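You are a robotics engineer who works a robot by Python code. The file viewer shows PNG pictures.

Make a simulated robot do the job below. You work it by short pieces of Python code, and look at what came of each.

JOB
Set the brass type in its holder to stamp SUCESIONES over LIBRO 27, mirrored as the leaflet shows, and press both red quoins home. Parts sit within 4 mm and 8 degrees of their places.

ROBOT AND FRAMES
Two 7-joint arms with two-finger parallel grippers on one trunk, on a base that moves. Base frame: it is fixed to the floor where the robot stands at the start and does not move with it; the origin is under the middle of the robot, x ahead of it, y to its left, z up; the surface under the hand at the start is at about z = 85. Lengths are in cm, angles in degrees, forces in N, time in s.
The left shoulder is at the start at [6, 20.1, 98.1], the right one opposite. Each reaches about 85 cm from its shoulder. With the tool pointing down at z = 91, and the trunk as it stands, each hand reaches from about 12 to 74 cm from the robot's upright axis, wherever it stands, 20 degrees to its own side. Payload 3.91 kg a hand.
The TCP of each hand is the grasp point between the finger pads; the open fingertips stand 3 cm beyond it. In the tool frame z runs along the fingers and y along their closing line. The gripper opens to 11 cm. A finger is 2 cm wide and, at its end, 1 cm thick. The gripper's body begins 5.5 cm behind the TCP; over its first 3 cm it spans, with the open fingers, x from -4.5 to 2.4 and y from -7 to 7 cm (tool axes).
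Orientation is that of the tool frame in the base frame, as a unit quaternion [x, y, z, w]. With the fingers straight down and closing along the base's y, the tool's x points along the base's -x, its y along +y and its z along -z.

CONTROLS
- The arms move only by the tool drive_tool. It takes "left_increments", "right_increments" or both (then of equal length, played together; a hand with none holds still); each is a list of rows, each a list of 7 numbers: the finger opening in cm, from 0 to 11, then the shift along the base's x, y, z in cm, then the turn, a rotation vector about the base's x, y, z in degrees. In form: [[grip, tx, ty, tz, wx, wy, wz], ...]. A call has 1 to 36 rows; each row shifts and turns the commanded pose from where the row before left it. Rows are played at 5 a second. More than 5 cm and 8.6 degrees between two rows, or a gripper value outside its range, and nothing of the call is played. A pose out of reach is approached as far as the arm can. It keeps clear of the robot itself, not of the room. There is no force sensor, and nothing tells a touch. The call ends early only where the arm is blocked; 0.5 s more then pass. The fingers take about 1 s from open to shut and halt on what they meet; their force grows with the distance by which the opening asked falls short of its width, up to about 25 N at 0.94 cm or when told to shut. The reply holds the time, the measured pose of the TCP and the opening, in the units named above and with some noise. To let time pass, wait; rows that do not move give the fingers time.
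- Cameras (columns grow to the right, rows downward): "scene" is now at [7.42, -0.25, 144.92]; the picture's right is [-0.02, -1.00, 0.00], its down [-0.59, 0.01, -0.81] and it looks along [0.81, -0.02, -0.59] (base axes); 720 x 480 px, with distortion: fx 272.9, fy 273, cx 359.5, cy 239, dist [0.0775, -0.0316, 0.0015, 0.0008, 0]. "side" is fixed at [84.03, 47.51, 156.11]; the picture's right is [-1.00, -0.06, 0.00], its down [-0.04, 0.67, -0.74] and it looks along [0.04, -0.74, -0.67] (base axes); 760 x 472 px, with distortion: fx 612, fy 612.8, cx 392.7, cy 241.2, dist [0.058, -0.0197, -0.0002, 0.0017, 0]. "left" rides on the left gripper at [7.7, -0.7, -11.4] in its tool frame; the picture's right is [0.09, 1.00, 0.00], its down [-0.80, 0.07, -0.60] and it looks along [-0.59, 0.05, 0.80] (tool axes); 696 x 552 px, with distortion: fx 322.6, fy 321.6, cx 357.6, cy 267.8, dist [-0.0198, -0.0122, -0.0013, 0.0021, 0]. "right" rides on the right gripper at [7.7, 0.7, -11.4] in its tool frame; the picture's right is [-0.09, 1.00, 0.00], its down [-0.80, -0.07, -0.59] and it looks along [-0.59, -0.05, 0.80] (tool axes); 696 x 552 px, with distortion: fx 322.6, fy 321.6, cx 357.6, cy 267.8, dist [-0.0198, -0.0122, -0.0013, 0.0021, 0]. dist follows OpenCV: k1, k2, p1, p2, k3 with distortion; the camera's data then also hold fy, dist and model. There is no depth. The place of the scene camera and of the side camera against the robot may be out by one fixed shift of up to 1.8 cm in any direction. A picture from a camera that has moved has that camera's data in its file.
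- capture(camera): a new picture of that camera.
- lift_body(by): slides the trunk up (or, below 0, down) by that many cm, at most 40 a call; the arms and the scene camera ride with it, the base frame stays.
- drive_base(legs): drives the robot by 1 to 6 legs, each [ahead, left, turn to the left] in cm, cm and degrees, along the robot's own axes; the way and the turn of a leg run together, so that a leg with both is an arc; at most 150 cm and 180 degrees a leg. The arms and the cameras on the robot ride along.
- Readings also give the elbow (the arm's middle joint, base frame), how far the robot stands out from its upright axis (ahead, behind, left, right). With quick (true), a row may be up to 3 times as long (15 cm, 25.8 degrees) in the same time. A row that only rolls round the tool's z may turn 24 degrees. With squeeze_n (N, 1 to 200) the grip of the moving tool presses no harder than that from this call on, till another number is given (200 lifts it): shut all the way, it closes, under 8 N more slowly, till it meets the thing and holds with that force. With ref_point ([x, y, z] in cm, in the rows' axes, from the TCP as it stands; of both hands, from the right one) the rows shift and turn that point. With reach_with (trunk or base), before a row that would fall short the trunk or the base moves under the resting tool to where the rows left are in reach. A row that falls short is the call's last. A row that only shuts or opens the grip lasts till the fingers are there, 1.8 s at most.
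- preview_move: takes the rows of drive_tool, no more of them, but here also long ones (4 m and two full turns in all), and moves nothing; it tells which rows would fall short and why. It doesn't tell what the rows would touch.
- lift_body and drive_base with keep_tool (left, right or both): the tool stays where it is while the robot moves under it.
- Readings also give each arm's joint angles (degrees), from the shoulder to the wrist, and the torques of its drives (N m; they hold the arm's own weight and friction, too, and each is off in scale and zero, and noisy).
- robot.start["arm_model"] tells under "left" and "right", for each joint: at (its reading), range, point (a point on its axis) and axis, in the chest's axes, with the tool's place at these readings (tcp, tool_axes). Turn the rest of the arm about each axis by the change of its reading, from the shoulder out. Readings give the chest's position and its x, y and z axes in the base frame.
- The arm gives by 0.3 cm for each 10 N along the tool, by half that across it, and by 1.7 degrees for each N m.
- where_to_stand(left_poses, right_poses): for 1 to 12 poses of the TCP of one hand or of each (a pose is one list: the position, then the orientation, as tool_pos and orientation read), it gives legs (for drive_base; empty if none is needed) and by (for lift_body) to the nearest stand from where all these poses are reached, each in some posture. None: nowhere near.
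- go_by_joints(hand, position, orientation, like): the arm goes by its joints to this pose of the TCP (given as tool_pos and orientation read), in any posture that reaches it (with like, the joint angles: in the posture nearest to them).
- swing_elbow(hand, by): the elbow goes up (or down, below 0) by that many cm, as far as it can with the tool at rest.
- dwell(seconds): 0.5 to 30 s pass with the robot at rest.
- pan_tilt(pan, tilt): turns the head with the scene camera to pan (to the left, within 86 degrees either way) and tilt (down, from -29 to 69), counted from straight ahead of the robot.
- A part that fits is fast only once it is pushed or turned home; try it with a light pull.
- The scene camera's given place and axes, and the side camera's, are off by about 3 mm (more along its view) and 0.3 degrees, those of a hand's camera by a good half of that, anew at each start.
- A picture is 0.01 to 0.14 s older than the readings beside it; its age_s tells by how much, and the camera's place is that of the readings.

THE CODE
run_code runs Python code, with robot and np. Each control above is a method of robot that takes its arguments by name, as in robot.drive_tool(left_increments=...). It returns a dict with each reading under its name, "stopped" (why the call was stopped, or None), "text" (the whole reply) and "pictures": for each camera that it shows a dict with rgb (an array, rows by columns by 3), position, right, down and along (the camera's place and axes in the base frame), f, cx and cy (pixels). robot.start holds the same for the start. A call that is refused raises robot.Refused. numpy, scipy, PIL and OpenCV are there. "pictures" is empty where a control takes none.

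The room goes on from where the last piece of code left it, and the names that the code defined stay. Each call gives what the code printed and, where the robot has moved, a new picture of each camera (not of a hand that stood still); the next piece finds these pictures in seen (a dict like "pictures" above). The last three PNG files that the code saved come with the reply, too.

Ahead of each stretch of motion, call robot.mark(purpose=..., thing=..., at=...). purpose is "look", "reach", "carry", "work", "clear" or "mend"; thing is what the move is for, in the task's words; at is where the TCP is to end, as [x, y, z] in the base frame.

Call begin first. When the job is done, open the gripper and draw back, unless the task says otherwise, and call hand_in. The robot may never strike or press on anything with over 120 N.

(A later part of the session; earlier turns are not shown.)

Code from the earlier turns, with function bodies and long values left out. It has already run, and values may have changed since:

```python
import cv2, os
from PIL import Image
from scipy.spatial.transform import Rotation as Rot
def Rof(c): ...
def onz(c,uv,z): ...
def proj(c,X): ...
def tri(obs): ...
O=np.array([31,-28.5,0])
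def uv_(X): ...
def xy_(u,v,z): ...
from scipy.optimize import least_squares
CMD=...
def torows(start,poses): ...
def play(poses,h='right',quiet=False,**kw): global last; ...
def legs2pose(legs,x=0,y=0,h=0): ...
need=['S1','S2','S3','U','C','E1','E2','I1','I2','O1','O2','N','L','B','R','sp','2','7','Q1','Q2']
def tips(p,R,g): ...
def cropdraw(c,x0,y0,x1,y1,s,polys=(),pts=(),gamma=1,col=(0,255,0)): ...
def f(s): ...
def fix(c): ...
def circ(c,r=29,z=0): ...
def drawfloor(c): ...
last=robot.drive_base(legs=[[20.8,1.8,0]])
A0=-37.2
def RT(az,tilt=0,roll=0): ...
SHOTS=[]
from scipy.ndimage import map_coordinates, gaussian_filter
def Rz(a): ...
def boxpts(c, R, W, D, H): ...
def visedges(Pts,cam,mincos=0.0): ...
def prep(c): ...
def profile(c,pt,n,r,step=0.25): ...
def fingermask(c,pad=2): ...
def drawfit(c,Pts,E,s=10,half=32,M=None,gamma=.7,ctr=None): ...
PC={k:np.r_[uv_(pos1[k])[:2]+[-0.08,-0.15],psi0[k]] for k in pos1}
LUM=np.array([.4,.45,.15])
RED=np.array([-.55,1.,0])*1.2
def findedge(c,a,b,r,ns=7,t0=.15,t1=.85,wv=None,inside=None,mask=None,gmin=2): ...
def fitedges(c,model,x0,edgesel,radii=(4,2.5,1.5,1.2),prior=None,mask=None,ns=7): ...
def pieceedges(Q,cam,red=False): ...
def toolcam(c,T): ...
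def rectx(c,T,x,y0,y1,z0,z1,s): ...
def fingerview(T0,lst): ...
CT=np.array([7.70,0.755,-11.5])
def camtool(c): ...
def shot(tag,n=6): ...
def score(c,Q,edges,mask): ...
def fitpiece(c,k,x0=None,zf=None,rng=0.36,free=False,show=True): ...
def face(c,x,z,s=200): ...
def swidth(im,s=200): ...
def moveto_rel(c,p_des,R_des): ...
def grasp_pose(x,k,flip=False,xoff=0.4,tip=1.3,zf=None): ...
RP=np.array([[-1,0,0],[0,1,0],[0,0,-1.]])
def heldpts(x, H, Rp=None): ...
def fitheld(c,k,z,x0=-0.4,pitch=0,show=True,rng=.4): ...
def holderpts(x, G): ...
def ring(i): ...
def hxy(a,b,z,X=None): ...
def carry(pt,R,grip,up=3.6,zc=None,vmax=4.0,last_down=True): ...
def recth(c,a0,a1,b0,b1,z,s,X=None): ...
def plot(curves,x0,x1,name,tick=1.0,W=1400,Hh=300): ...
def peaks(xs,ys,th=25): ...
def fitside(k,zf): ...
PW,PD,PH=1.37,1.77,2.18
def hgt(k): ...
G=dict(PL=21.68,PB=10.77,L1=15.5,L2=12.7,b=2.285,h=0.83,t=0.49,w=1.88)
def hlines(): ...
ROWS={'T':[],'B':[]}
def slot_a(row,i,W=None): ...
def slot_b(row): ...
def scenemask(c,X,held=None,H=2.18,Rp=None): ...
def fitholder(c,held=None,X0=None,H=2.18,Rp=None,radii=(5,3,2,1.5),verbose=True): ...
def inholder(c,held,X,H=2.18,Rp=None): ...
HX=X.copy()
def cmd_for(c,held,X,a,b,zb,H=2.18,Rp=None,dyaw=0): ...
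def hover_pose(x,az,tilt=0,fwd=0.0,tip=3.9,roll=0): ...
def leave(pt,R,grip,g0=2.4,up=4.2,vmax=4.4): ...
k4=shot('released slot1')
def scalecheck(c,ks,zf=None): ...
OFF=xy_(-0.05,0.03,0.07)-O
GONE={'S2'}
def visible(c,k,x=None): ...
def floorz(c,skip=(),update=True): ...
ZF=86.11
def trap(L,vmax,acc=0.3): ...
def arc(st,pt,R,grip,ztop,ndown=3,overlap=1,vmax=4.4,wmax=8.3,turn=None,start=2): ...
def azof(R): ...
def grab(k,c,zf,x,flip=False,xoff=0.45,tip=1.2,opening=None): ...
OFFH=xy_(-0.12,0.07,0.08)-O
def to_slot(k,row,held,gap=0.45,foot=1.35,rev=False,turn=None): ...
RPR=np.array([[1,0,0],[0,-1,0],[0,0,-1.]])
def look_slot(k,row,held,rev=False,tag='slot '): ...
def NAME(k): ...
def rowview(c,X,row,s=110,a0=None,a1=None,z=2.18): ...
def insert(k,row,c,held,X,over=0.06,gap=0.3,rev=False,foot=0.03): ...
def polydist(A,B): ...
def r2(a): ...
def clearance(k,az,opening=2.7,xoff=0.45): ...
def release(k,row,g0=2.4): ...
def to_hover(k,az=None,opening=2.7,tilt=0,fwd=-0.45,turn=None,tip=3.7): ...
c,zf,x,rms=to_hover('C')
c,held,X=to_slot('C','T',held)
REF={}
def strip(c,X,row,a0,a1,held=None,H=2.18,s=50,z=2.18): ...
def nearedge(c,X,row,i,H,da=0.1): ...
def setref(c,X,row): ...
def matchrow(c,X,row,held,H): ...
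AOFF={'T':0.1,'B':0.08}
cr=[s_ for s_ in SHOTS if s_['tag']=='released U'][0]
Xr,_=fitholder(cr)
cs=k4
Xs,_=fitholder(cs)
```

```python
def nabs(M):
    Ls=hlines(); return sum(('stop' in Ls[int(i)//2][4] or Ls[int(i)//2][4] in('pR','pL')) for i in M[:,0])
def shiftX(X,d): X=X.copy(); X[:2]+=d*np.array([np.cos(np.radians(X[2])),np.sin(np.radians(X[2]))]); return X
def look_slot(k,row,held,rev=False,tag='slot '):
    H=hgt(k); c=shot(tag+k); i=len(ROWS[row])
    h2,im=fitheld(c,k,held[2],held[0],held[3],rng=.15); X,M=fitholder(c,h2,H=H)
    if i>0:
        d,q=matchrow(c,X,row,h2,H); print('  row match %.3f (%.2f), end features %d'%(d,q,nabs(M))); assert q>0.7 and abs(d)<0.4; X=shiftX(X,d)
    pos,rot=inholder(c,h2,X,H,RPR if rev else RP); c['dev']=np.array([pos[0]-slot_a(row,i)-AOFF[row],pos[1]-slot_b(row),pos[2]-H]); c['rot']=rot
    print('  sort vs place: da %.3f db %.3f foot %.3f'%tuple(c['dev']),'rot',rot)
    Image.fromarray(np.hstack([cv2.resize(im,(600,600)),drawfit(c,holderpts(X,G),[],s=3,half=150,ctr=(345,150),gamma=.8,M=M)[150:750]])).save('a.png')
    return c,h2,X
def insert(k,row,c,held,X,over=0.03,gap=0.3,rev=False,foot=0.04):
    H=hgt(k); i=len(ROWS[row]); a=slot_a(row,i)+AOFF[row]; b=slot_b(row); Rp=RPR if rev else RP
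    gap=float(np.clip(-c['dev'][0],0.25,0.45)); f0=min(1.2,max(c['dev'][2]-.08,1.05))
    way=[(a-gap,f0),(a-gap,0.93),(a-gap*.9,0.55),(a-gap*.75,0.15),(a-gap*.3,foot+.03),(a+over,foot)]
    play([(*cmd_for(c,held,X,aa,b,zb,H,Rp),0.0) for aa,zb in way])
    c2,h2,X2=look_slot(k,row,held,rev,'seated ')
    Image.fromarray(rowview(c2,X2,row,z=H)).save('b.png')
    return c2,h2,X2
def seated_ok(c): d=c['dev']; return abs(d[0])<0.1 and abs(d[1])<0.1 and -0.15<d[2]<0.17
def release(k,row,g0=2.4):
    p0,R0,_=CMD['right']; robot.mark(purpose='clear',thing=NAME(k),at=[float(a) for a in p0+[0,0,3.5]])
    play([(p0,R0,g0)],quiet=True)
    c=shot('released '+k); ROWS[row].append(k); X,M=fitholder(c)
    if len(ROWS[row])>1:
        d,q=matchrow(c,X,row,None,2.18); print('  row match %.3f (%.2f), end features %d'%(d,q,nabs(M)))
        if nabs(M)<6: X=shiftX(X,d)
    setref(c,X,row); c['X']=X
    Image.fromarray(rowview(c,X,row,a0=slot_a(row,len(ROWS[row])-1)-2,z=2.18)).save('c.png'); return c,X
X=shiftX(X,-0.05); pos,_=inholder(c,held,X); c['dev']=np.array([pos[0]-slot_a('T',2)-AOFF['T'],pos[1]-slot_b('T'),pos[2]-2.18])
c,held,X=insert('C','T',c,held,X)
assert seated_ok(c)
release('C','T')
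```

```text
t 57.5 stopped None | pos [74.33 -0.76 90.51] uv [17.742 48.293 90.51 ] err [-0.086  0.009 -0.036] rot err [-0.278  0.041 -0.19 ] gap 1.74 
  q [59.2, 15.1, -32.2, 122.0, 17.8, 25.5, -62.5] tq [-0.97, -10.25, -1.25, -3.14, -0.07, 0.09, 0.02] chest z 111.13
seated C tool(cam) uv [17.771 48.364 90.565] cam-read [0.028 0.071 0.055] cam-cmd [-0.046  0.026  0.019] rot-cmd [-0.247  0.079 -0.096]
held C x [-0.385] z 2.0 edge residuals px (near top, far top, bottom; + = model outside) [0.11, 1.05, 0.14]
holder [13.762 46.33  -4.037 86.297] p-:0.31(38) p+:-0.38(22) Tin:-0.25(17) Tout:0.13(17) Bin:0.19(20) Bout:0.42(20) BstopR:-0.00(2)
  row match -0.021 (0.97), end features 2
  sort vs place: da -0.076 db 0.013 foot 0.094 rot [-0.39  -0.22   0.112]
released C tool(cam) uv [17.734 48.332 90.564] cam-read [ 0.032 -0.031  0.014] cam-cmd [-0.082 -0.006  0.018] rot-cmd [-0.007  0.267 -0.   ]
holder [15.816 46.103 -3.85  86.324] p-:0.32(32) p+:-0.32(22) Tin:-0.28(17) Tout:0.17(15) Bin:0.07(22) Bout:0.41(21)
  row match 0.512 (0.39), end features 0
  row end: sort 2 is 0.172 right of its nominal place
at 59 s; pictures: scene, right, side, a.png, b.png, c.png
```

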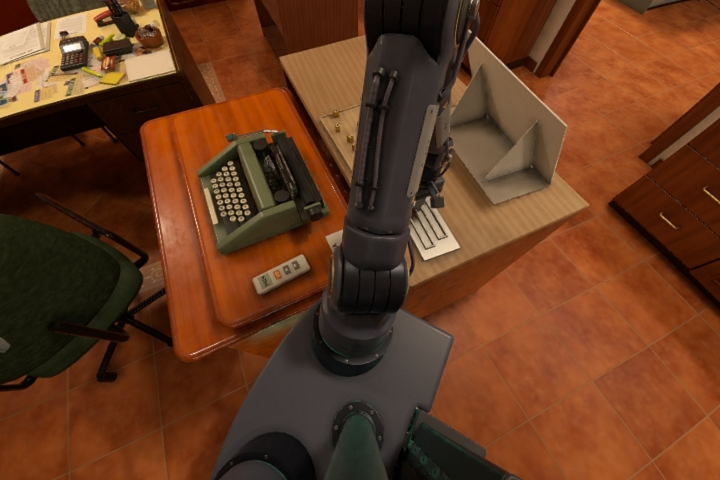

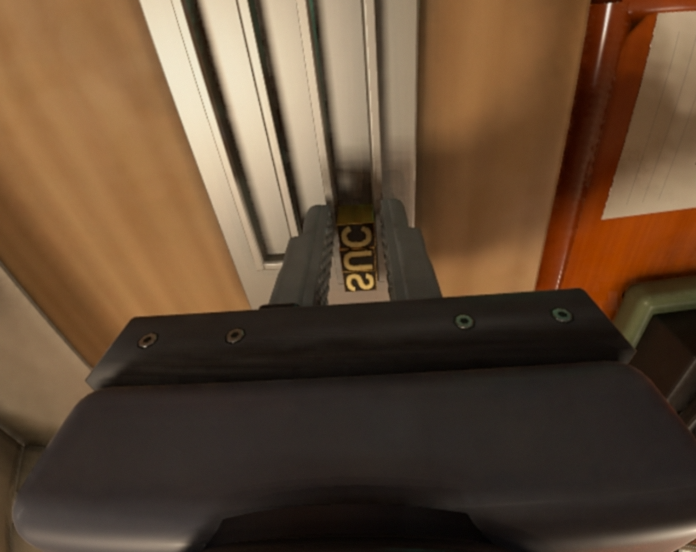

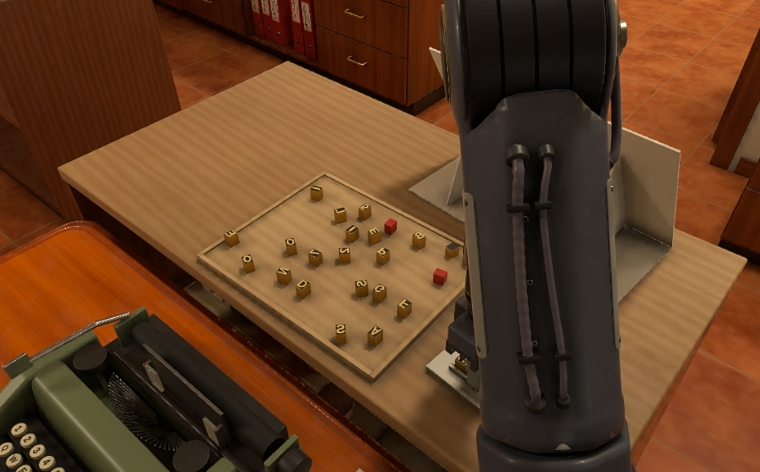

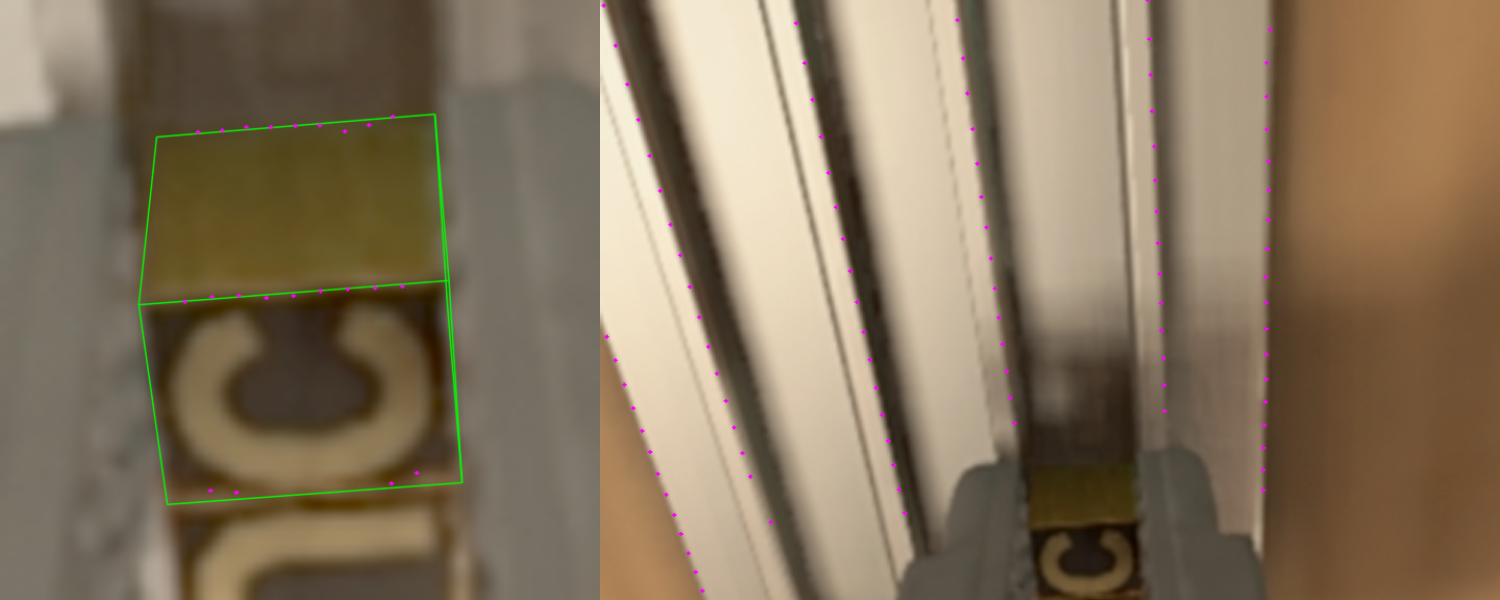

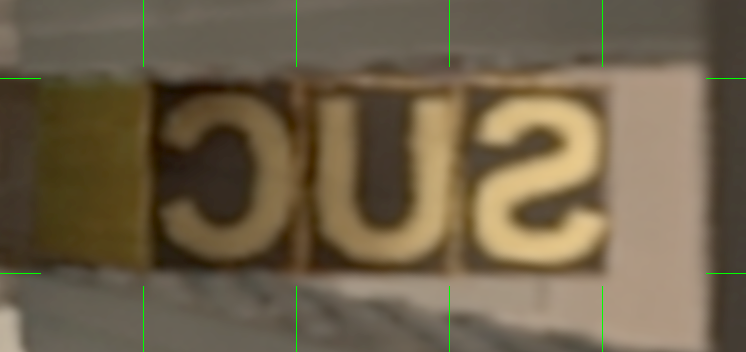

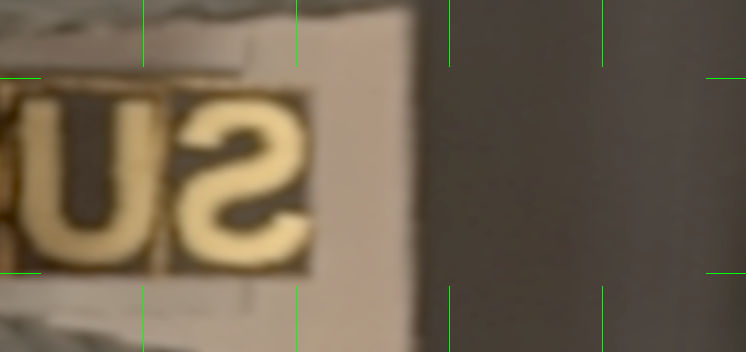

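```python
def fitholder(c,held=None,X0=None,H=2.18,Rp=None,radii=(5,3,2,1.5),verbose=True):
    X=np.array(HX if X0 is None else X0,float); Ls=hlines(); loc=np.array([[l[0],l[1]] for l in Ls],float).reshape(-1,3); z0=X[3]; xy0=X[:2].copy()
    ea=np.array([np.cos(np.radians(X[2])),np.sin(np.radians(X[2]))])
    model=lambda x:xy_(x[0],x[1],x[3])+loc@Rz(x[2]+A0).T
    for r in radii:
        Q=model(X); mk=scenemask(c,X,held,H,Rp); M=[]
        for i,l in enumerate(Ls):
            a,b=Q[2*i],Q[2*i+1]; ln=np.linalg.norm(b-a); n=max(1,int(ln/1.6))
            for j in range(n):
                a1=a+(b-a)*j/n; b1=a+(b-a)*(j+1)/n; mid=(a1+b1)/2
                Y=(mid-c['position'])@Rof(c)
                if Y[2]<1 or abs(Y[1]/Y[2])>.9 or abs(Y[0]/Y[2])>1.15: continue
                for (t,p,nn,g) in findedge(c,a1,b1,r,ns=6 if 'stop' in l[4] else 4,t0=.12,t1=.88,wv=l[3],inside=mid-0.5*Rz(X[2]+A0)@np.array(l[2],float),mask=mk,gmin=4): M.append((2*i,2*i+1,(j+t)/n,*p,*nn,min(g,15)/15))
        M=np.array(M); i0=M[:,0].astype(int); free=nabs(M)>=3
        def full(y): return y if free else np.r_[y[:2]-ea*((y[:2]-xy0)@ea),y[2:]]
        def f(y):
            x=full(y); Q=model(x); P_=Q[i0]+M[:,2:3]*(Q[i0+1]-Q[i0]); return np.r_[((proj(c,P_)-M[:,3:5])*M[:,5:7]).sum(1)*np.sqrt(M[:,7]),(x[3]-z0)*2,((y[:2]-xy0)@ea)*2]
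        s=least_squares(f,X,loss='soft_l1',f_scale=0.3); X=full(s.x)
    res=s.fun[:len(M)]
    if verbose: print('holder',X,' '.join('%s:%.2f(%d)'%(l[4],res[i0==2*i].mean(),(i0==2*i).sum()) for i,l in enumerate(Ls) if (i0==2*i).any()))
    return X,M
HX=np.array([13.68,46.29,-4.04,86.29])
ROWS['T']=['S2','U']; AOFF['T']=.08; Xr,_=fitholder(cr); setref(cr,Xr,'T')
c=SHOTS[-1]; ROWS['T'].append('C'); X,M=fitholder(c); d,q=matchrow(c,X,'T',None,2.18); print(d,q); X=shiftX(X,d); setref(c,X,'T'); c['X']=X
Image.fromarray(rowview(c,X,'T',a0=slot_a('T',2)-2)).save('c.png')
sh=np.array([72.93,31.06,111.1])
for k,az,t in (('E2',-3,12),('E2',-3,15),('E2',-3,18),('L',-26,6),('L',-26,10),('L',-26,13),('O1',61,0),('O2',69,0),('Q2',9,0),('I2',0,0)):
    pg,Rg=hover_pose(PC[k],az,t,0,1.2); ph,_=hover_pose(PC[k],az,t,0,4.5); print(k,t,[round(np.linalg.norm(p-20.5*Rg[:,2]-sh),1) for p in (pg,ph)])
```

```text
holder [13.573 46.307 -3.99  86.215] p-:0.38(36) p+:-0.37(22) pR:0.14(9) Tin:-0.21(18) Tout:0.15(15) Bin:0.29(21) Bout:0.49(20) BstopR:-0.38(3)
  row end: sort 1 is 0.071 right of its nominal place
holder [13.677 46.242 -3.977 86.279] p-:0.29(38) p+:-0.44(22) Tin:-0.25(18) Tout:0.14(16) Bin:0.01(23) Bout:0.50(20) BstopR:-0.20(1)
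-0.010334147629803114 0.9668259321975268
  row end: sort 2 is 0.044 right of its nominal place
E2 12 [np.float64(65.6), np.float64(65.7)]
E2 15 [np.float64(64.5), np.float64(64.5)]
E2 18 [np.float64(63.3), np.float64(63.3)]
L 6 [np.float64(65.8), np.float64(65.9)]
L 10 [np.float64(64.2), np.float64(64.2)]
L 13 [np.float64(63.0), np.float64(63.0)]
O1 0 [np.float64(63.8), np.float64(63.9)]
O2 0 [np.float64(63.6), np.float64(63.7)]
Q2 0 [np.float64(63.9), np.float64(64.0)]
I2 0 [np.float64(63.4), np.float64(63.5)]
at 59 s; pictures: c.png
```

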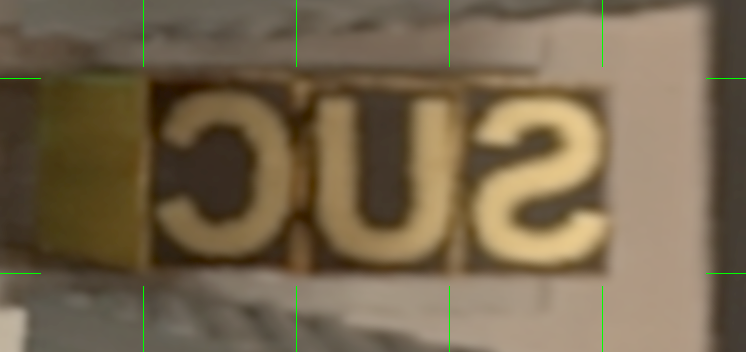

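```python
def fitheld(c,k,z,x0=-0.4,pitch=0,show=True,rng=.4,bottom=True):
    tc=toolcam(c,CT); tc['F']=prep(c); H=hgt(k); mk=np.zeros((552,696),bool); cp,sp_=np.cos(np.radians(pitch)),np.sin(np.radians(pitch))
    def sel(Q):
        kw=dict(t0=.15,t1=.85,ns=9); top=Q[:4].mean(0); mid=Q.mean(0)
        if k[0]=='Q': E=[(0,3,dict(kw)),(1,2,dict(kw,wv=RED,inside=mid)),(4,7,dict(kw,wv=RED,inside=mid))]
        else: E=[(0,3,dict(kw,wv=np.array([1.,0,-.8]),inside=top)),(1,2,dict(kw,wv=LUM,inside=top)),(4,7,dict(kw,wv=np.array([-1.,0,1.6]),inside=mid))]
        return E if bottom else E[:2]
    full=lambda s:np.array([x0+s[0]*cp,0,z-s[0]*sp_,pitch]); model=lambda s:heldpts(full(s),H)
    best=max((score(tc,Q,sel(Q),mk),a) for a in np.arange(-rng,rng+.01,.03) for Q in [model([a])])
    x,rms,M=fitedges(tc,model,[best[1]],sel,radii=(1.5,1.2))
    Q=model(x); res=((proj(tc,Q[M[:,0].astype(int)]+M[:,2:3]*(Q[M[:,1].astype(int)]-Q[M[:,0].astype(int)]))-M[:,3:5])*M[:,5:7]).sum(1)
    print('  held',k,full(x),'edge res',[round(float(res[M[:,0]==e].mean()),2) if (M[:,0]==e).any() else None for e in (0,1,4)])
    return full(x),(drawfit(tc,Q,list(visedges(Q,CT,-.05)),s=8,half=36,M=M,gamma=.55) if show else None)
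def grab(k,c,zf,x,flip=False,xoff=0.45,tip=1.2,opening=None,tilt=0,side=0):
    az=x[2]+(180 if flip else 0); pg,Rg=hover_pose(x,az,tilt,-xoff,tip+zf-ZF); pg=pg+side*Rg[:,1]
    pc,Rc=moveto_rel(c,pg,Rg); g=CMD['right'][2] if opening is None else opening
    p0,R0,_=CMD['right']; d=pc-p0; print('  grasp shift',uv_(pc)-uv_(p0),'turn',round((azof(Rc)-azof(R0)+180)%360-180,1))
    ps=[(p0+d*[.7,.7,.15],Rot.from_rotvec(.7*Rot.from_matrix(Rc@R0.T).as_rotvec()).as_matrix()@R0,g),(p0+d*[1,1,.52],Rc,g),(p0+d*[1,1,.87],Rc,g),(pc,Rc,g),(pc,Rc,0.0)]
    play(ps); GONE.add(k)
    g_=shot('grasp '+k)
    assert 1.6<last['right_finger_gap']<1.9,'gap'
    zg=floorz(g_,update=False); h=g_['p'][2]-zg-hgt(k)
    h2=(c['p'][2]-zf-hgt(k))+(g_['p_read'][2]-c['p_read'][2]); print('  TCP above face',round(h,2),round(h2,2))
    t0=Rg.T@(np.r_[xy_(x[0],x[1],0)[:2],pg[2]-(h+h2)/2]-pg)
    return fitheld(g_,k,t0[2],t0[0],tilt)
def look_slot(k,row,held,rev=False,tag='slot '):
    H=hgt(k); c=shot(tag+k); i=len(ROWS[row])
    h2,im=fitheld(c,k,held[2],held[0],held[3],rng=.15,bottom=not rev); X,M=fitholder(c,h2,H=H)
    if i>0:
        d,q=matchrow(c,X,row,h2,H); print('  row match %.3f (%.2f), end features %d'%(d,q,nabs(M))); assert q>0.7 and abs(d)<0.4; X=shiftX(X,d)
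    pos,rot=inholder(c,h2,X,H,RPR if rev else RP); c['dev']=np.array([pos[0]-slot_a(row,i)-AOFF[row],pos[1]-slot_b(row),pos[2]-H]); c['rot']=rot
    print('  sort vs place: da %.3f db %.3f foot %.3f'%tuple(c['dev']),'rot',rot)
    Image.fromarray(np.hstack([cv2.resize(im,(600,600)),drawfit(c,holderpts(X,G),[],s=3,half=150,ctr=(345,150),gamma=.8,M=M)[150:750]])).save('a.png')
    return c,h2,X
PC['E2'][:2]=[64.8,52.4]
c,zf,x,rms=to_hover('E2',az=PC['E2'][2]-180,tilt=19,fwd=0.735,tip=3.9)
```

```text
t 63.6 stopped None | pos [114.26 -25.82  92.75] uv [64.699 52.474 92.75 ] err [ 0.126  0.017 -0.027] rot err [ 0.169  0.274 -0.372] gap 2.68 
  q [48.5, 62.6, -27.4, 22.8, 20.2, 61.8, -19.7] tq [-5.5, -22.17, -0.91, -6.57, 0.04, -0.41, -0.04] chest z 111.13
hover E2 tool(cam) uv [64.791 52.388 92.668] cam-read [ 0.093 -0.086 -0.082] cam-cmd [ 0.183  0.004 -0.109] rot-cmd [ 0.285  0.2   -0.224]
  floor z: too few sorts in view
  E2 [ 64.734  52.423 176.947] rms 0.62 moved [-0.066  0.023  0.183]
at 64 s; pictures: scene, right, side, b.png
```

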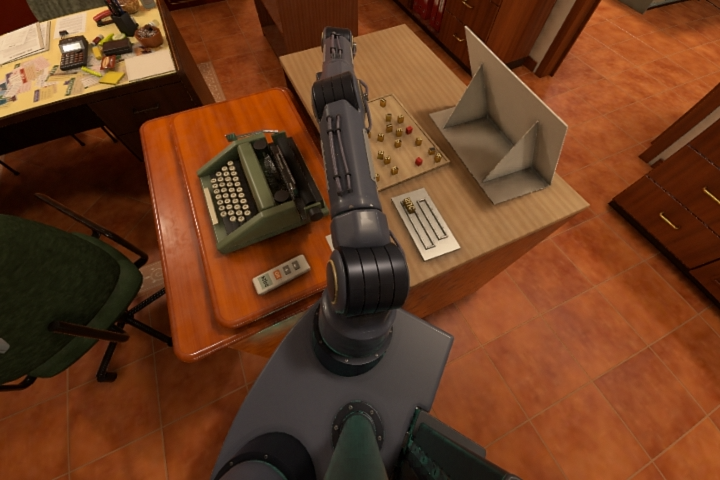

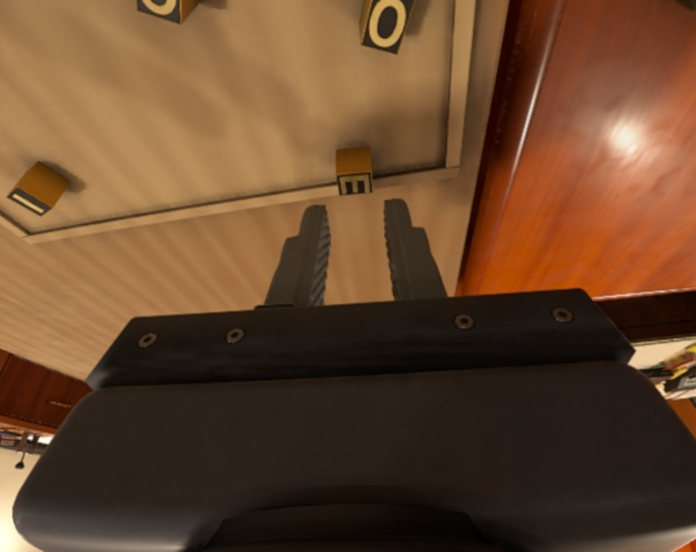

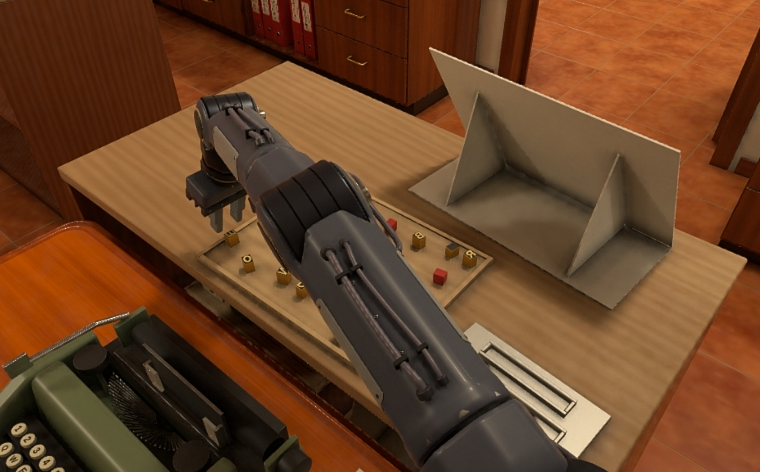

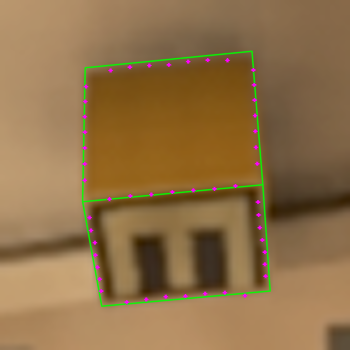

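```python
Image.fromarray(scalecheck(c,['E2','I1','O2'])).save('a.png')
Image.fromarray(scalecheck(c,['E2','I1','O2'],zf=85.98)).save('b.png')
```

```text
hover E2 scale 0.9903147720998104 rot 0.11667557143844863 res [0.01 0.   0.01] floor z 85.97806848887397 shift [-0.28   0.025]
  E2 [ 64.732  52.426 177.22 ] 0.6 [65.058 52.436]
  I1 [ 62.814  35.034 -70.124] 0.42 [63.079 34.891]
  O2 [58.003 54.519 68.413] 0.19 [58.251 54.577]
hover E2 scale 0.9993400498885242 rot 0.08688781249424578 res [0.01 0.   0.01] floor z 85.9710055435892 shift [-0.2   -0.039]
  E2 [ 64.837  52.407 176.907] 0.45 [65.058 52.436]
  I1 [ 62.897  34.857 -70.851] 0.27 [63.079 34.891]
  O2 [58.054 54.524 68.021] 0.2 [58.251 54.577]
at 64 s; pictures: a.png, b.png
```

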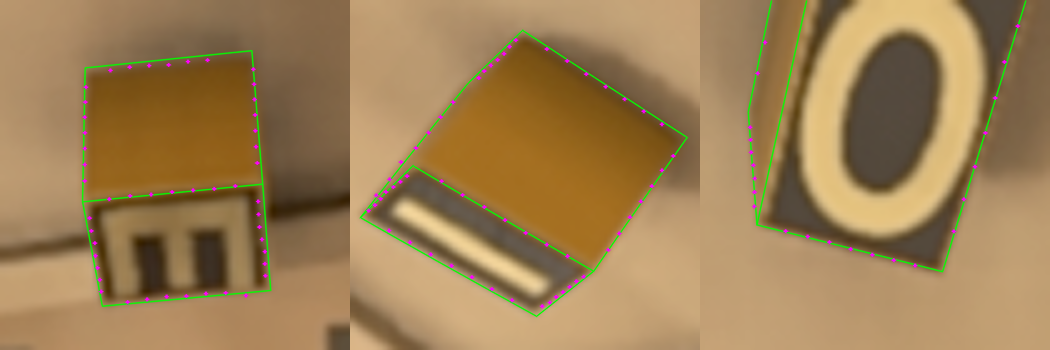

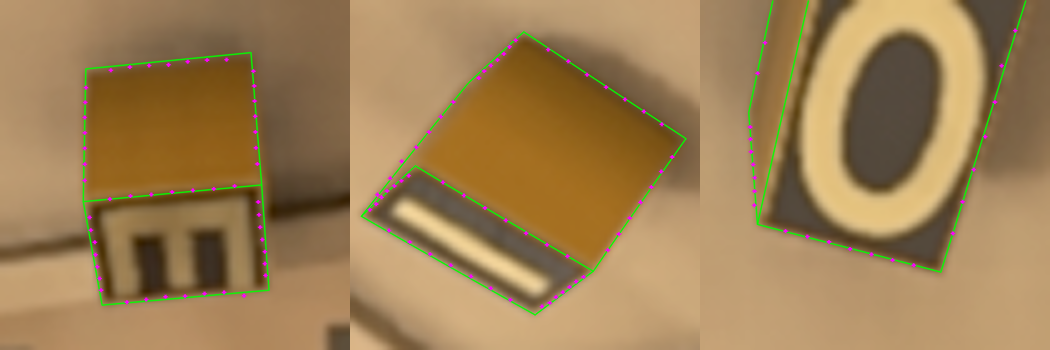

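```python
def visible(c,k,x=None):
    x=PC[k] if x is None else x
    Q=boxpts(xy_(x[0],x[1],ZF+hgt(k)),Rz(x[2]+A0),PW,PD,hgt(k)); Y=(Q-c['position'])@Rof(c)
    if (Y[:,2]<2).any() or (np.abs(Y[:,0]/Y[:,2])>1.25).any() or (np.abs(Y[:,1]/Y[:,2])>1.0).any(): return False
    q=proj(c,Q); ok=(q.min(1)>6)&(q[:,0]<690)&(q[:,1]<540)
    if ok.sum()<6: return False
    if 'fm' not in c: c['fm']=fingermask(c)
    q=q[ok]; return c['fm'][q[:,1].round().astype(int),q[:,0].round().astype(int)].sum()<=1
_floorz=floorz
def grab(k,c,zf,x,flip=False,xoff=0.45,tip=1.2,opening=None,tilt=0,side=0):
    az=x[2]+(180 if flip else 0); pg,Rg=hover_pose(x,az,tilt,-xoff,tip+zf-ZF); pg=pg+side*Rg[:,1]
    pc,Rc=moveto_rel(c,pg,Rg); g=CMD['right'][2] if opening is None else opening
    p0,R0,_=CMD['right']; d=pc-p0; print('  grasp shift',uv_(pc)-uv_(p0),'turn',round((azof(Rc)-azof(R0)+180)%360-180,1))
    ps=[(p0+d*[.7,.7,.15],Rot.from_rotvec(.7*Rot.from_matrix(Rc@R0.T).as_rotvec()).as_matrix()@R0,g),(p0+d*[1,1,.52],Rc,g),(p0+d*[1,1,.87],Rc,g),(pc,Rc,g),(pc,Rc,0.0)]
    play(ps); GONE.add(k)
    g_=shot('grasp '+k)
    assert 1.6<last['right_finger_gap']<1.9,'gap'
    zg=floorz(g_,update=False); h2=(c['p'][2]-zf-hgt(k))+(g_['p_read'][2]-c['p_read'][2]); h=h2 if zg==ZF else g_['p'][2]-zg-hgt(k)
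    print('  TCP above face',round(h,2),round(h2,2))
    t0=Rg.T@(np.r_[xy_(x[0],x[1],0)[:2],pg[2]-(h+h2)/2]-pg)
    return fitheld(g_,k,t0[2],t0[0],tilt)
zf=85.975; x,rms,_=fitpiece(c,'E2',zf=zf,show=False); print(x)
held,im=grab('E2',c,zf,x,flip=True,xoff=-0.735,tip=1.38,tilt=19); Image.fromarray(im).save('c.png')
def to_slot(k,row,held,gap=0.42,foot=1.35,rev=False,turn=None):
    H=hgt(k); i=len(ROWS[row]); Rp=RT(HX[2]+(180 if rev else 0),held[3])
    pt=hxy(slot_a(row,i)+AOFF[row]-gap,slot_b(row),foot+H)-Rp@held[:3]
    robot.mark(purpose='carry',thing=NAME(k),at=[float(a) for a in pt+gap*Rz(HX[2]+A0)[:,0]-[0,0,foot]])
    if turn is not None: t=(HX[2]+(180 if rev else 0)-azof(CMD['right'][1]))%360; turn=t if turn>0 else t-360
    ps=arc(CMD['right'],pt-OFFH,Rp,0.0,pt[2]+(3.7-foot),turn=turn)
    r=robot.preview_move(right_increments=torows(CMD['right'],ps)); assert 'every row is in reach' in r['text'],r['text']
    play(ps)
    return look_slot(k,row,held,rev)
OFFH=xy_(-0.08,-0.03,0.03)-O
c,held,X=to_slot('E2','T',held,gap=0.55,rev=True,turn=-1)
Image.fromarray(rowview(c,X,'T')).save('b.png')
```

```text
[ 64.841  52.406 176.907]
  grasp shift [-0.191  0.031 -2.476] turn 0.4
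t 66.1 stopped None | pos [114.08 -25.6   90.33] uv [64.422 52.54  90.33 ] err [0.08  0.097 0.029] rot err [-0.142  0.111 -0.191] gap 1.76 
  q [48.3, 63.1, -26.7, 26.5, 20.4, 57.1, -21.2] tq [-4.55, -21.25, -0.88, -6.88, 0.04, -0.32, 0.04] chest z 111.13
grasp E2 tool(cam) uv [64.493 52.415 90.267] cam-read [ 0.071 -0.125 -0.063] cam-cmd [ 0.076 -0.    -0.034] rot-cmd [-0.046  0.136 -0.22 ]
  floor z: too few sorts in view
  TCP above face 2.09 2.09
  held E2 [ 0.416  0.     2.07  19.   ] edge res [-0.09, 0.35, 0.77]
t 72.7 stopped None | pos [73.49  0.15 91.82] uv [16.523 48.51  91.82 ] err [ 0.018  0.109 -0.063] rot err [ 0.208 -0.013 -0.104] gap 1.75 
  q [22.9, 46.1, -83.3, 113.5, 41.2, 55.6, 102.0] tq [-2.15, -9.94, -4.67, -2.56, -0.31, 0.17, 0.03] chest z 111.16
slot E2 tool(cam) uv [16.44  48.545 92.037] cam-read [-0.083  0.035  0.217] cam-cmd [-0.135  0.133  0.154] rot-cmd [0.18  0.064 0.023]
  held E2 [ 0.443  0.     2.06  19.   ] edge res [0.11, 0.06, None]
holder [14.073 46.331 -4.222 86.256] p-:0.31(47) p+:-0.48(24) pL:-0.50(9) Tin:-0.14(4) Tout:0.18(11) TstopL:-0.62(5) Bin:0.25(28) Bout:0.52(17) BstopR:0.08(6) BstopL:-0.98(1)
  row match -0.192 (0.91), end features 21
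  sort vs place: da -0.797 db 0.100 foot 1.509 rot [0.093 0.166 0.205]
at 73 s; pictures: scene, right, side, c.png, a.png, b.png
```

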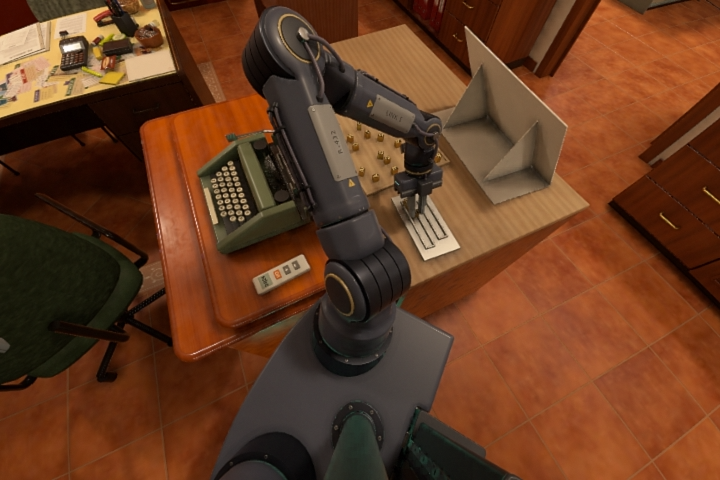

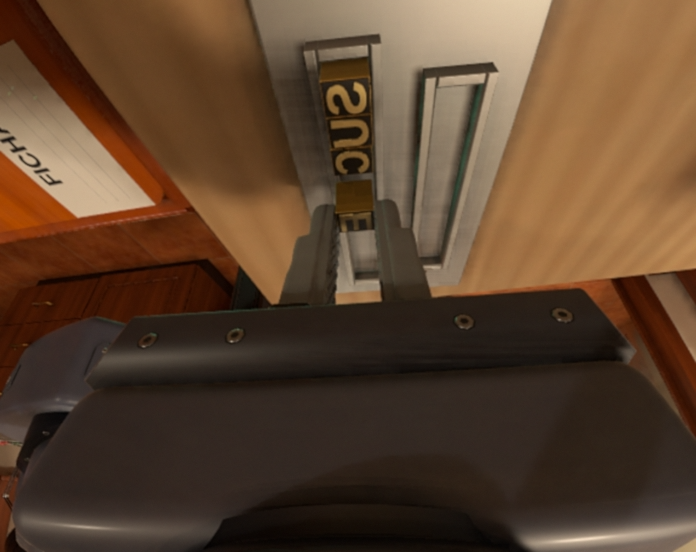

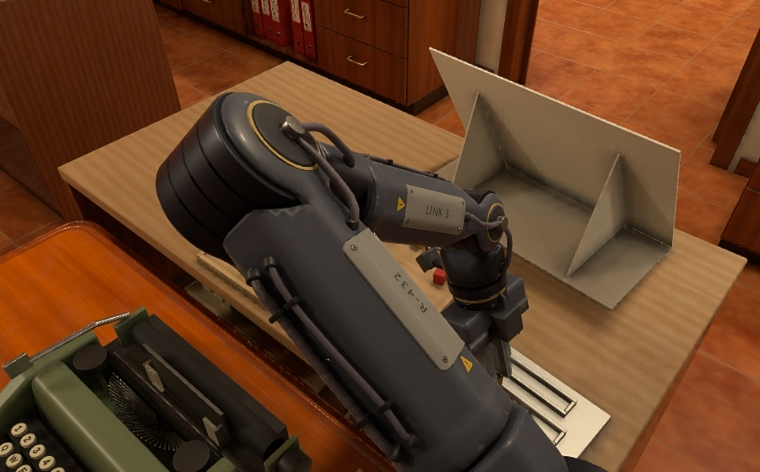

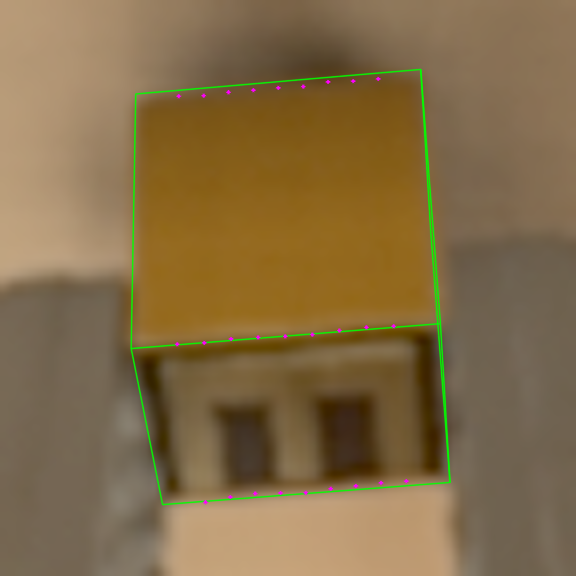

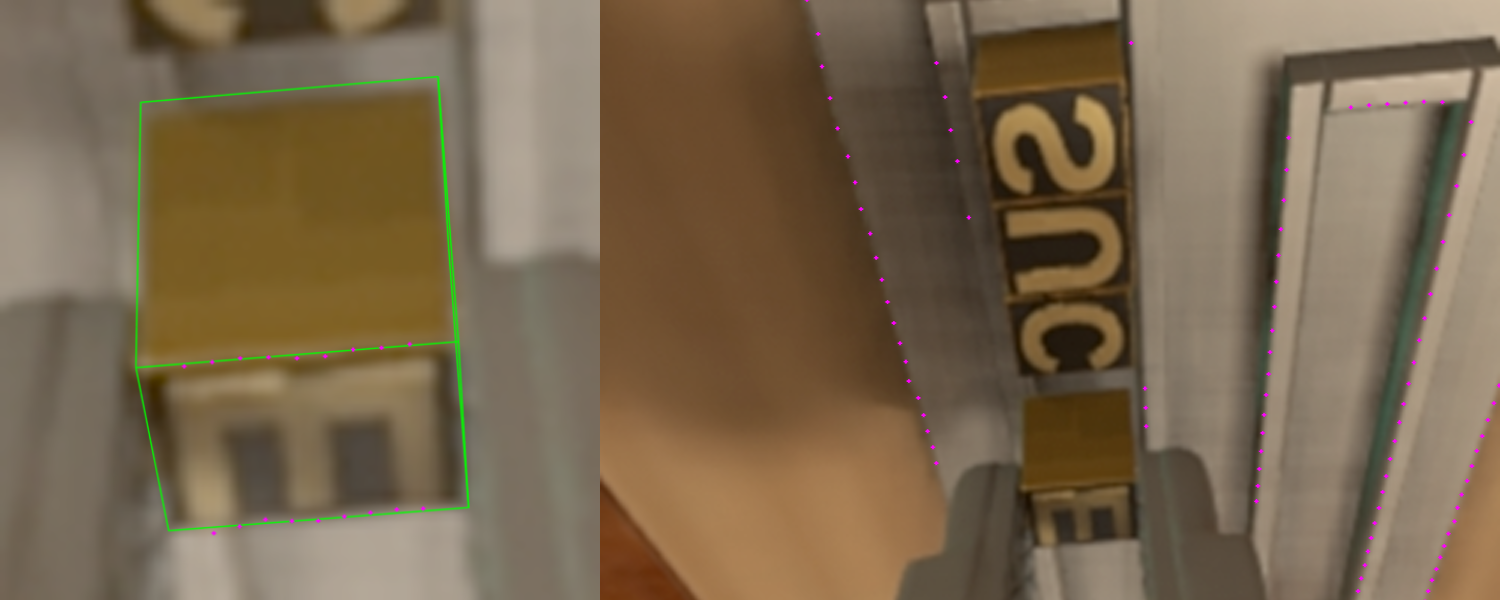

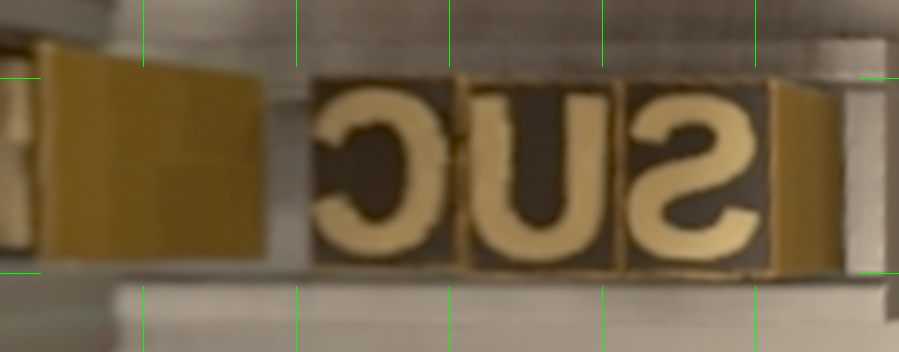

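```python
def look_slot(k,row,held,rev=False,tag='slot '):
    H=hgt(k); c=shot(tag+k); i=len(ROWS[row])
    h2,im=fitheld(c,k,held[2],held[0],held[3],rng=.15,bottom=not rev); X,M=fitholder(c,h2,H=H)
    if i>0:
        d,q=matchrow(c,X,row,h2,H); print('  row match %.3f (%.2f), end features %d'%(d,q,nabs(M))); assert q>0.7 and abs(d)<0.45; X=shiftX(X,d+(0.07 if rev else 0))
    pos,rot=inholder(c,h2,X,H,RPR if rev else RP); c['dev']=np.array([pos[0]-slot_a(row,i)-AOFF[row],pos[1]-slot_b(row),pos[2]-H]); c['rot']=rot; c['X']=X
    print('  sort vs place: da %.3f db %.3f foot %.3f'%tuple(c['dev']),'rot',rot)
    Image.fromarray(np.hstack([cv2.resize(im,(600,600)),drawfit(c,holderpts(X,G),[],s=3,half=150,ctr=(345,150),gamma=.8,M=M)[150:750]])).save('a.png')
    return c,h2,X
X=shiftX(X,0.07)
c,held,X=insert('E2','T',c,held,X,over=0.0,rev=True,foot=0.05)
```

```text
t 74.2 stopped None | pos [73.99 -0.55 90.56] uv [17.344 48.255 90.56 ] err [-0.063  0.052  0.136] rot err [ 0.079 -0.075  0.018] gap 1.75 
  q [24.9, 47.8, -80.4, 112.0, 43.0, 54.8, 102.6] tq [-3.15, -10.65, -4.46, -2.57, 0.08, -0.29, -0.05] chest z 111.12
seated E2 tool(cam) uv [17.248 48.451 90.51 ] cam-read [-0.096  0.196 -0.05 ] cam-cmd [-0.178  0.2    0.086] rot-cmd [0.076 0.067 0.025]
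  held E2 [ 0.447  0.     2.059 19.   ] edge res [0.64, -0.04, None]
holder [13.691 46.449 -4.265 86.131] p-:0.27(44) p+:-0.38(24) Tout:0.11(6) Bin:0.35(28) Bout:0.59(11)
  row match 0.141 (0.89), end features 0
  sort vs place: da 0.012 db -0.028 foot 0.106 rot [-0.08  -0.066  0.045]
at 74 s; pictures: scene, right, side, a.png, b.png
```

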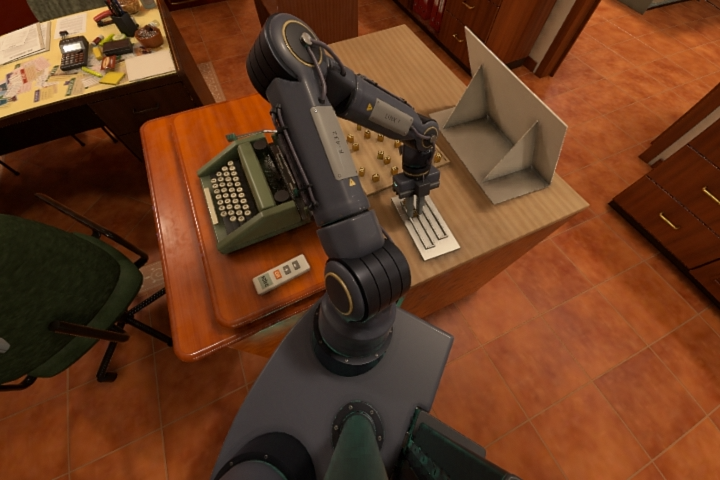

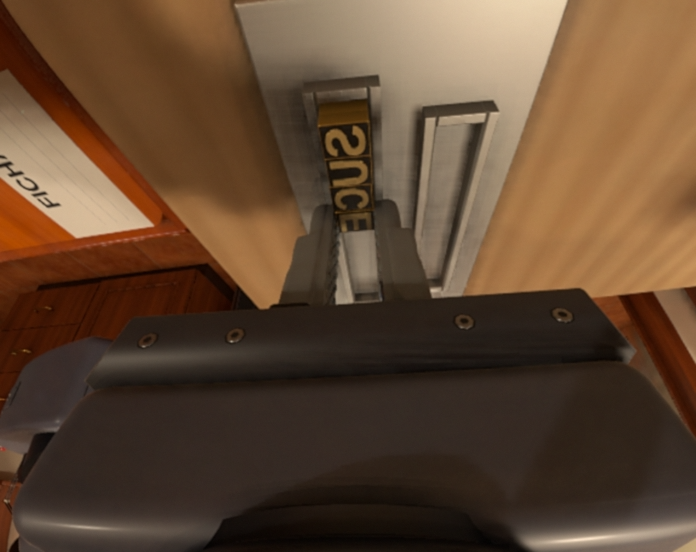

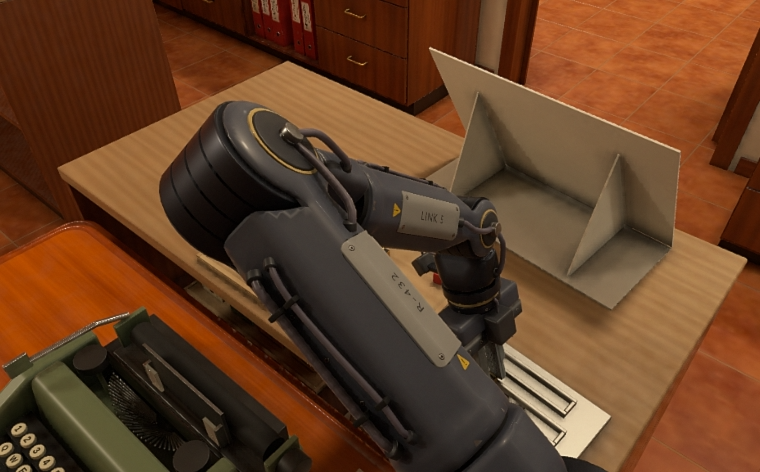

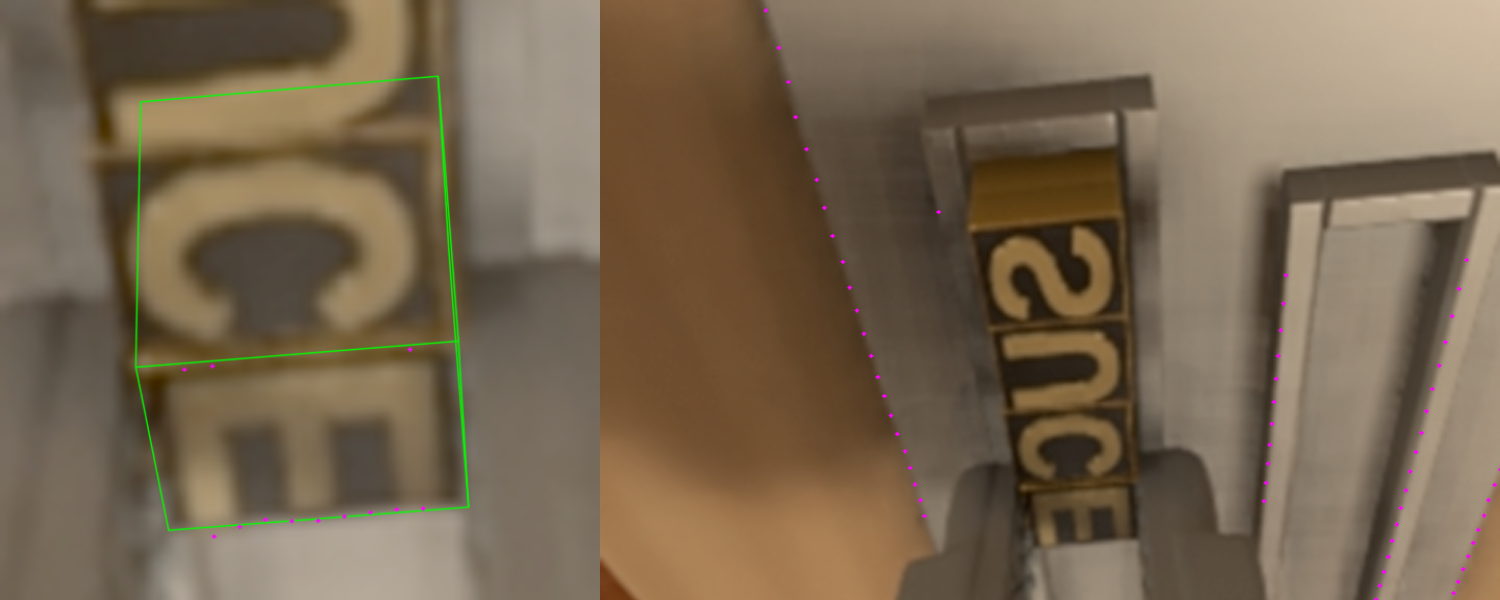

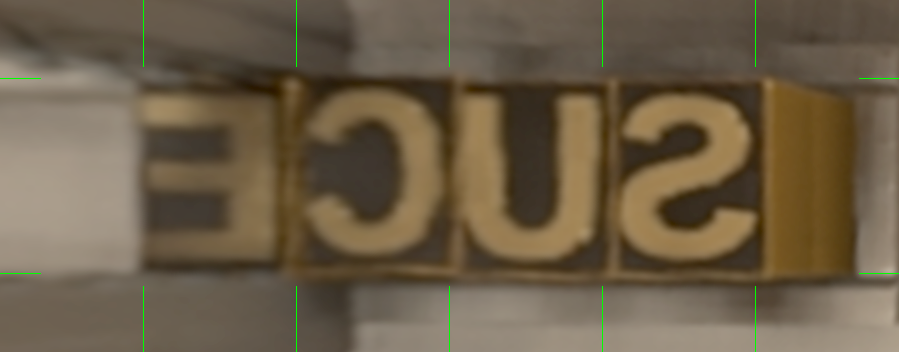

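```python
def nearedge(c,X,row,i,H,da=0.1,rev=False):
    b=slot_b(row); a=slot_a(row,i)+da-PW/2
    for r in (3.5,1.5):
        A=hxy(a,b-.8,H,X); B=hxy(a,b+.8,H,X)
        e=findedge(c,A,B,r,ns=11,t0=.05,t1=.95,wv=np.array([0,0,1.]) if rev else np.array([1.,0,-.8]),inside=hxy(a+.5,b,H,X))
        a=np.median([((onz(c,p,X[3]+H)-hxy(0,0,0,X))@Rz(X[2]+A0))[0] for t,p,n,g in e])
    return a
p0,R0,_=CMD['right']; robot.mark(purpose='clear',thing=NAME('E2'),at=[float(a) for a in p0+[0,0,3.5]])
play([(p0,R0,2.4)],quiet=True); c=shot('released E2'); ROWS['T'].append('E2')
X,M=fitholder(c,X0=X); d,q=matchrow(c,X,'T',None,2.18); X=shiftX(X,d+.07); print(d,q)
an=nearedge(c,X,'T',3,2.18,0.0,True); print('E offset',an+PW/2-slot_a('T',3))
rv=rowview(c,X,'T',a0=slot_a('T',3)-2); Image.fromarray(rv).save('d.png')
c,zf,x,rms=to_hover('S3')
f_=face(c,x,zf+2.22); print(swidth(f_))
Image.fromarray(np.hstack([rv,cv2.resize(f_,(288,352)),cv2.resize(np.array(Image.open('b.png')),(352,352))])).save('c.png')
assert rms<0.55 and swidth(f_)[1]<swidth(f_)[3]
held,im=grab('S3',c,zf,x)
AOFF['T']=float(np.clip(an+PW/2-slot_a('T',3),-0.05,0.07))
c,held,X=to_slot('S3','T',held)
Image.fromarray(rowview(c,X,'T')).save('b.png')
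```

```text
released E2 tool(cam) uv [17.377 48.469 90.506] cam-read [ 0.088  0.092 -0.014] cam-cmd [-0.048  0.218  0.082] rot-cmd [-0.214 -0.039  0.11 ]
holder [14.153 46.407 -4.346 86.173] p-:0.35(43) p+:-0.42(21) pR:-0.61(3) Tin:-0.10(8) Tout:0.29(12) Bin:0.53(24) Bout:0.66(11) BstopR:0.68(6)
-0.2355413812528509 0.9020965621549202
E offset -0.06253841157406237
t 78.7 stopped None | pos [94.28 -6.92 92.81] uv [37.357 55.448 92.81 ] err [-0.099 -0.049  0.07 ] rot err [-0.124  0.104  0.065] gap 2.64 
  q [13.6, 41.2, -68.1, 96.3, 40.6, 50.8, 78.8] tq [-4.06, -12.27, -3.6, -3.77, 0.08, -0.08, -0.03] chest z 110.98
hover S3 tool(cam) uv [37.209 55.633 92.881] cam-read [-0.148  0.185  0.071] cam-cmd [-0.198  0.086  0.141] rot-cmd [-0.142  0.073  0.085]
  floor z 86.19 +-0.03 -> 86.19 ['D', 'A', 'S1', '7', '2', 'E1', 'Q2'] res [0.01 0.01 0.08 0.05 0.02 0.09 0.12] shift [-0.18   0.075]
  S3 [  37.076   55.354 -133.411] rms 0.24 moved [ 0.024  0.108 -0.759]
('top', np.float64(1.08), 'bottom', np.float64(1.15))
  grasp shift [ 0.176  0.048 -2.496] turn -0.8
t 81.0 stopped None | pos [94.62 -6.81 90.48] uv [37.561 55.741 90.48 ] err [0.071 0.129 0.236] rot err [ 0.202  0.103 -0.357] gap 1.73 
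  q [16.4, 44.9, -66.0, 95.5, 44.6, 49.6, 77.9] tq [-3.86, -12.31, -3.99, -4.02, -0.08, 0.13, 0.03] chest z 111.1
grasp S3 tool(cam) uv [37.664 55.78  90.365] cam-read [ 0.102  0.038 -0.115] cam-cmd [0.081 0.184 0.121] rot-cmd [ 0.289  0.287 -0.314]
  floor z 86.08 +-0.09 -> 86.09 ['D', '2'] res [0. 0.] shift [-0.009  0.206]
  TCP above face 2.09 2.19
  held S3 [-0.596  0.     2.139  0.   ] edge res [0.21, 0.14, -0.12]
t 85.8 stopped None | pos [71.69  1.58 91.98] uv [14.224 48.561 91.98 ] err [-0.104  0.069  0.051] rot err [ 0.148  0.067 -0.489] gap 1.72 
  q [52.4, 11.7, -44.4, 126.3, 22.0, 26.8, -71.1] tq [-0.51, -8.85, -1.23, -2.72, -0.01, -0.05, 0.03] chest z 111.12
slot S3 tool(cam) uv [14.289 48.649 92.016] cam-read [0.065 0.088 0.036] cam-cmd [-0.06   0.08   0.087] rot-cmd [ 0.11   0.035 -0.409]
  held S3 [-0.594  0.     2.139  0.   ] edge res [0.01, 0.27, 0.28]
holder [13.728 46.268 -4.19  86.352] p-:0.00(40) p+:-0.49(25) Tin:-0.26(18) Tout:0.09(18) TstopL:-0.01(6) Bin:-0.33(25) Bout:0.41(17) BstopL:0.02(6)
  row match 0.042 (0.93), end features 12
  sort vs place: da -0.511 db 0.129 foot 1.344 rot [ 0.059  0.099 -0.26 ]
at 86 s; pictures: scene, right, side, c.png, a.png, b.png
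```

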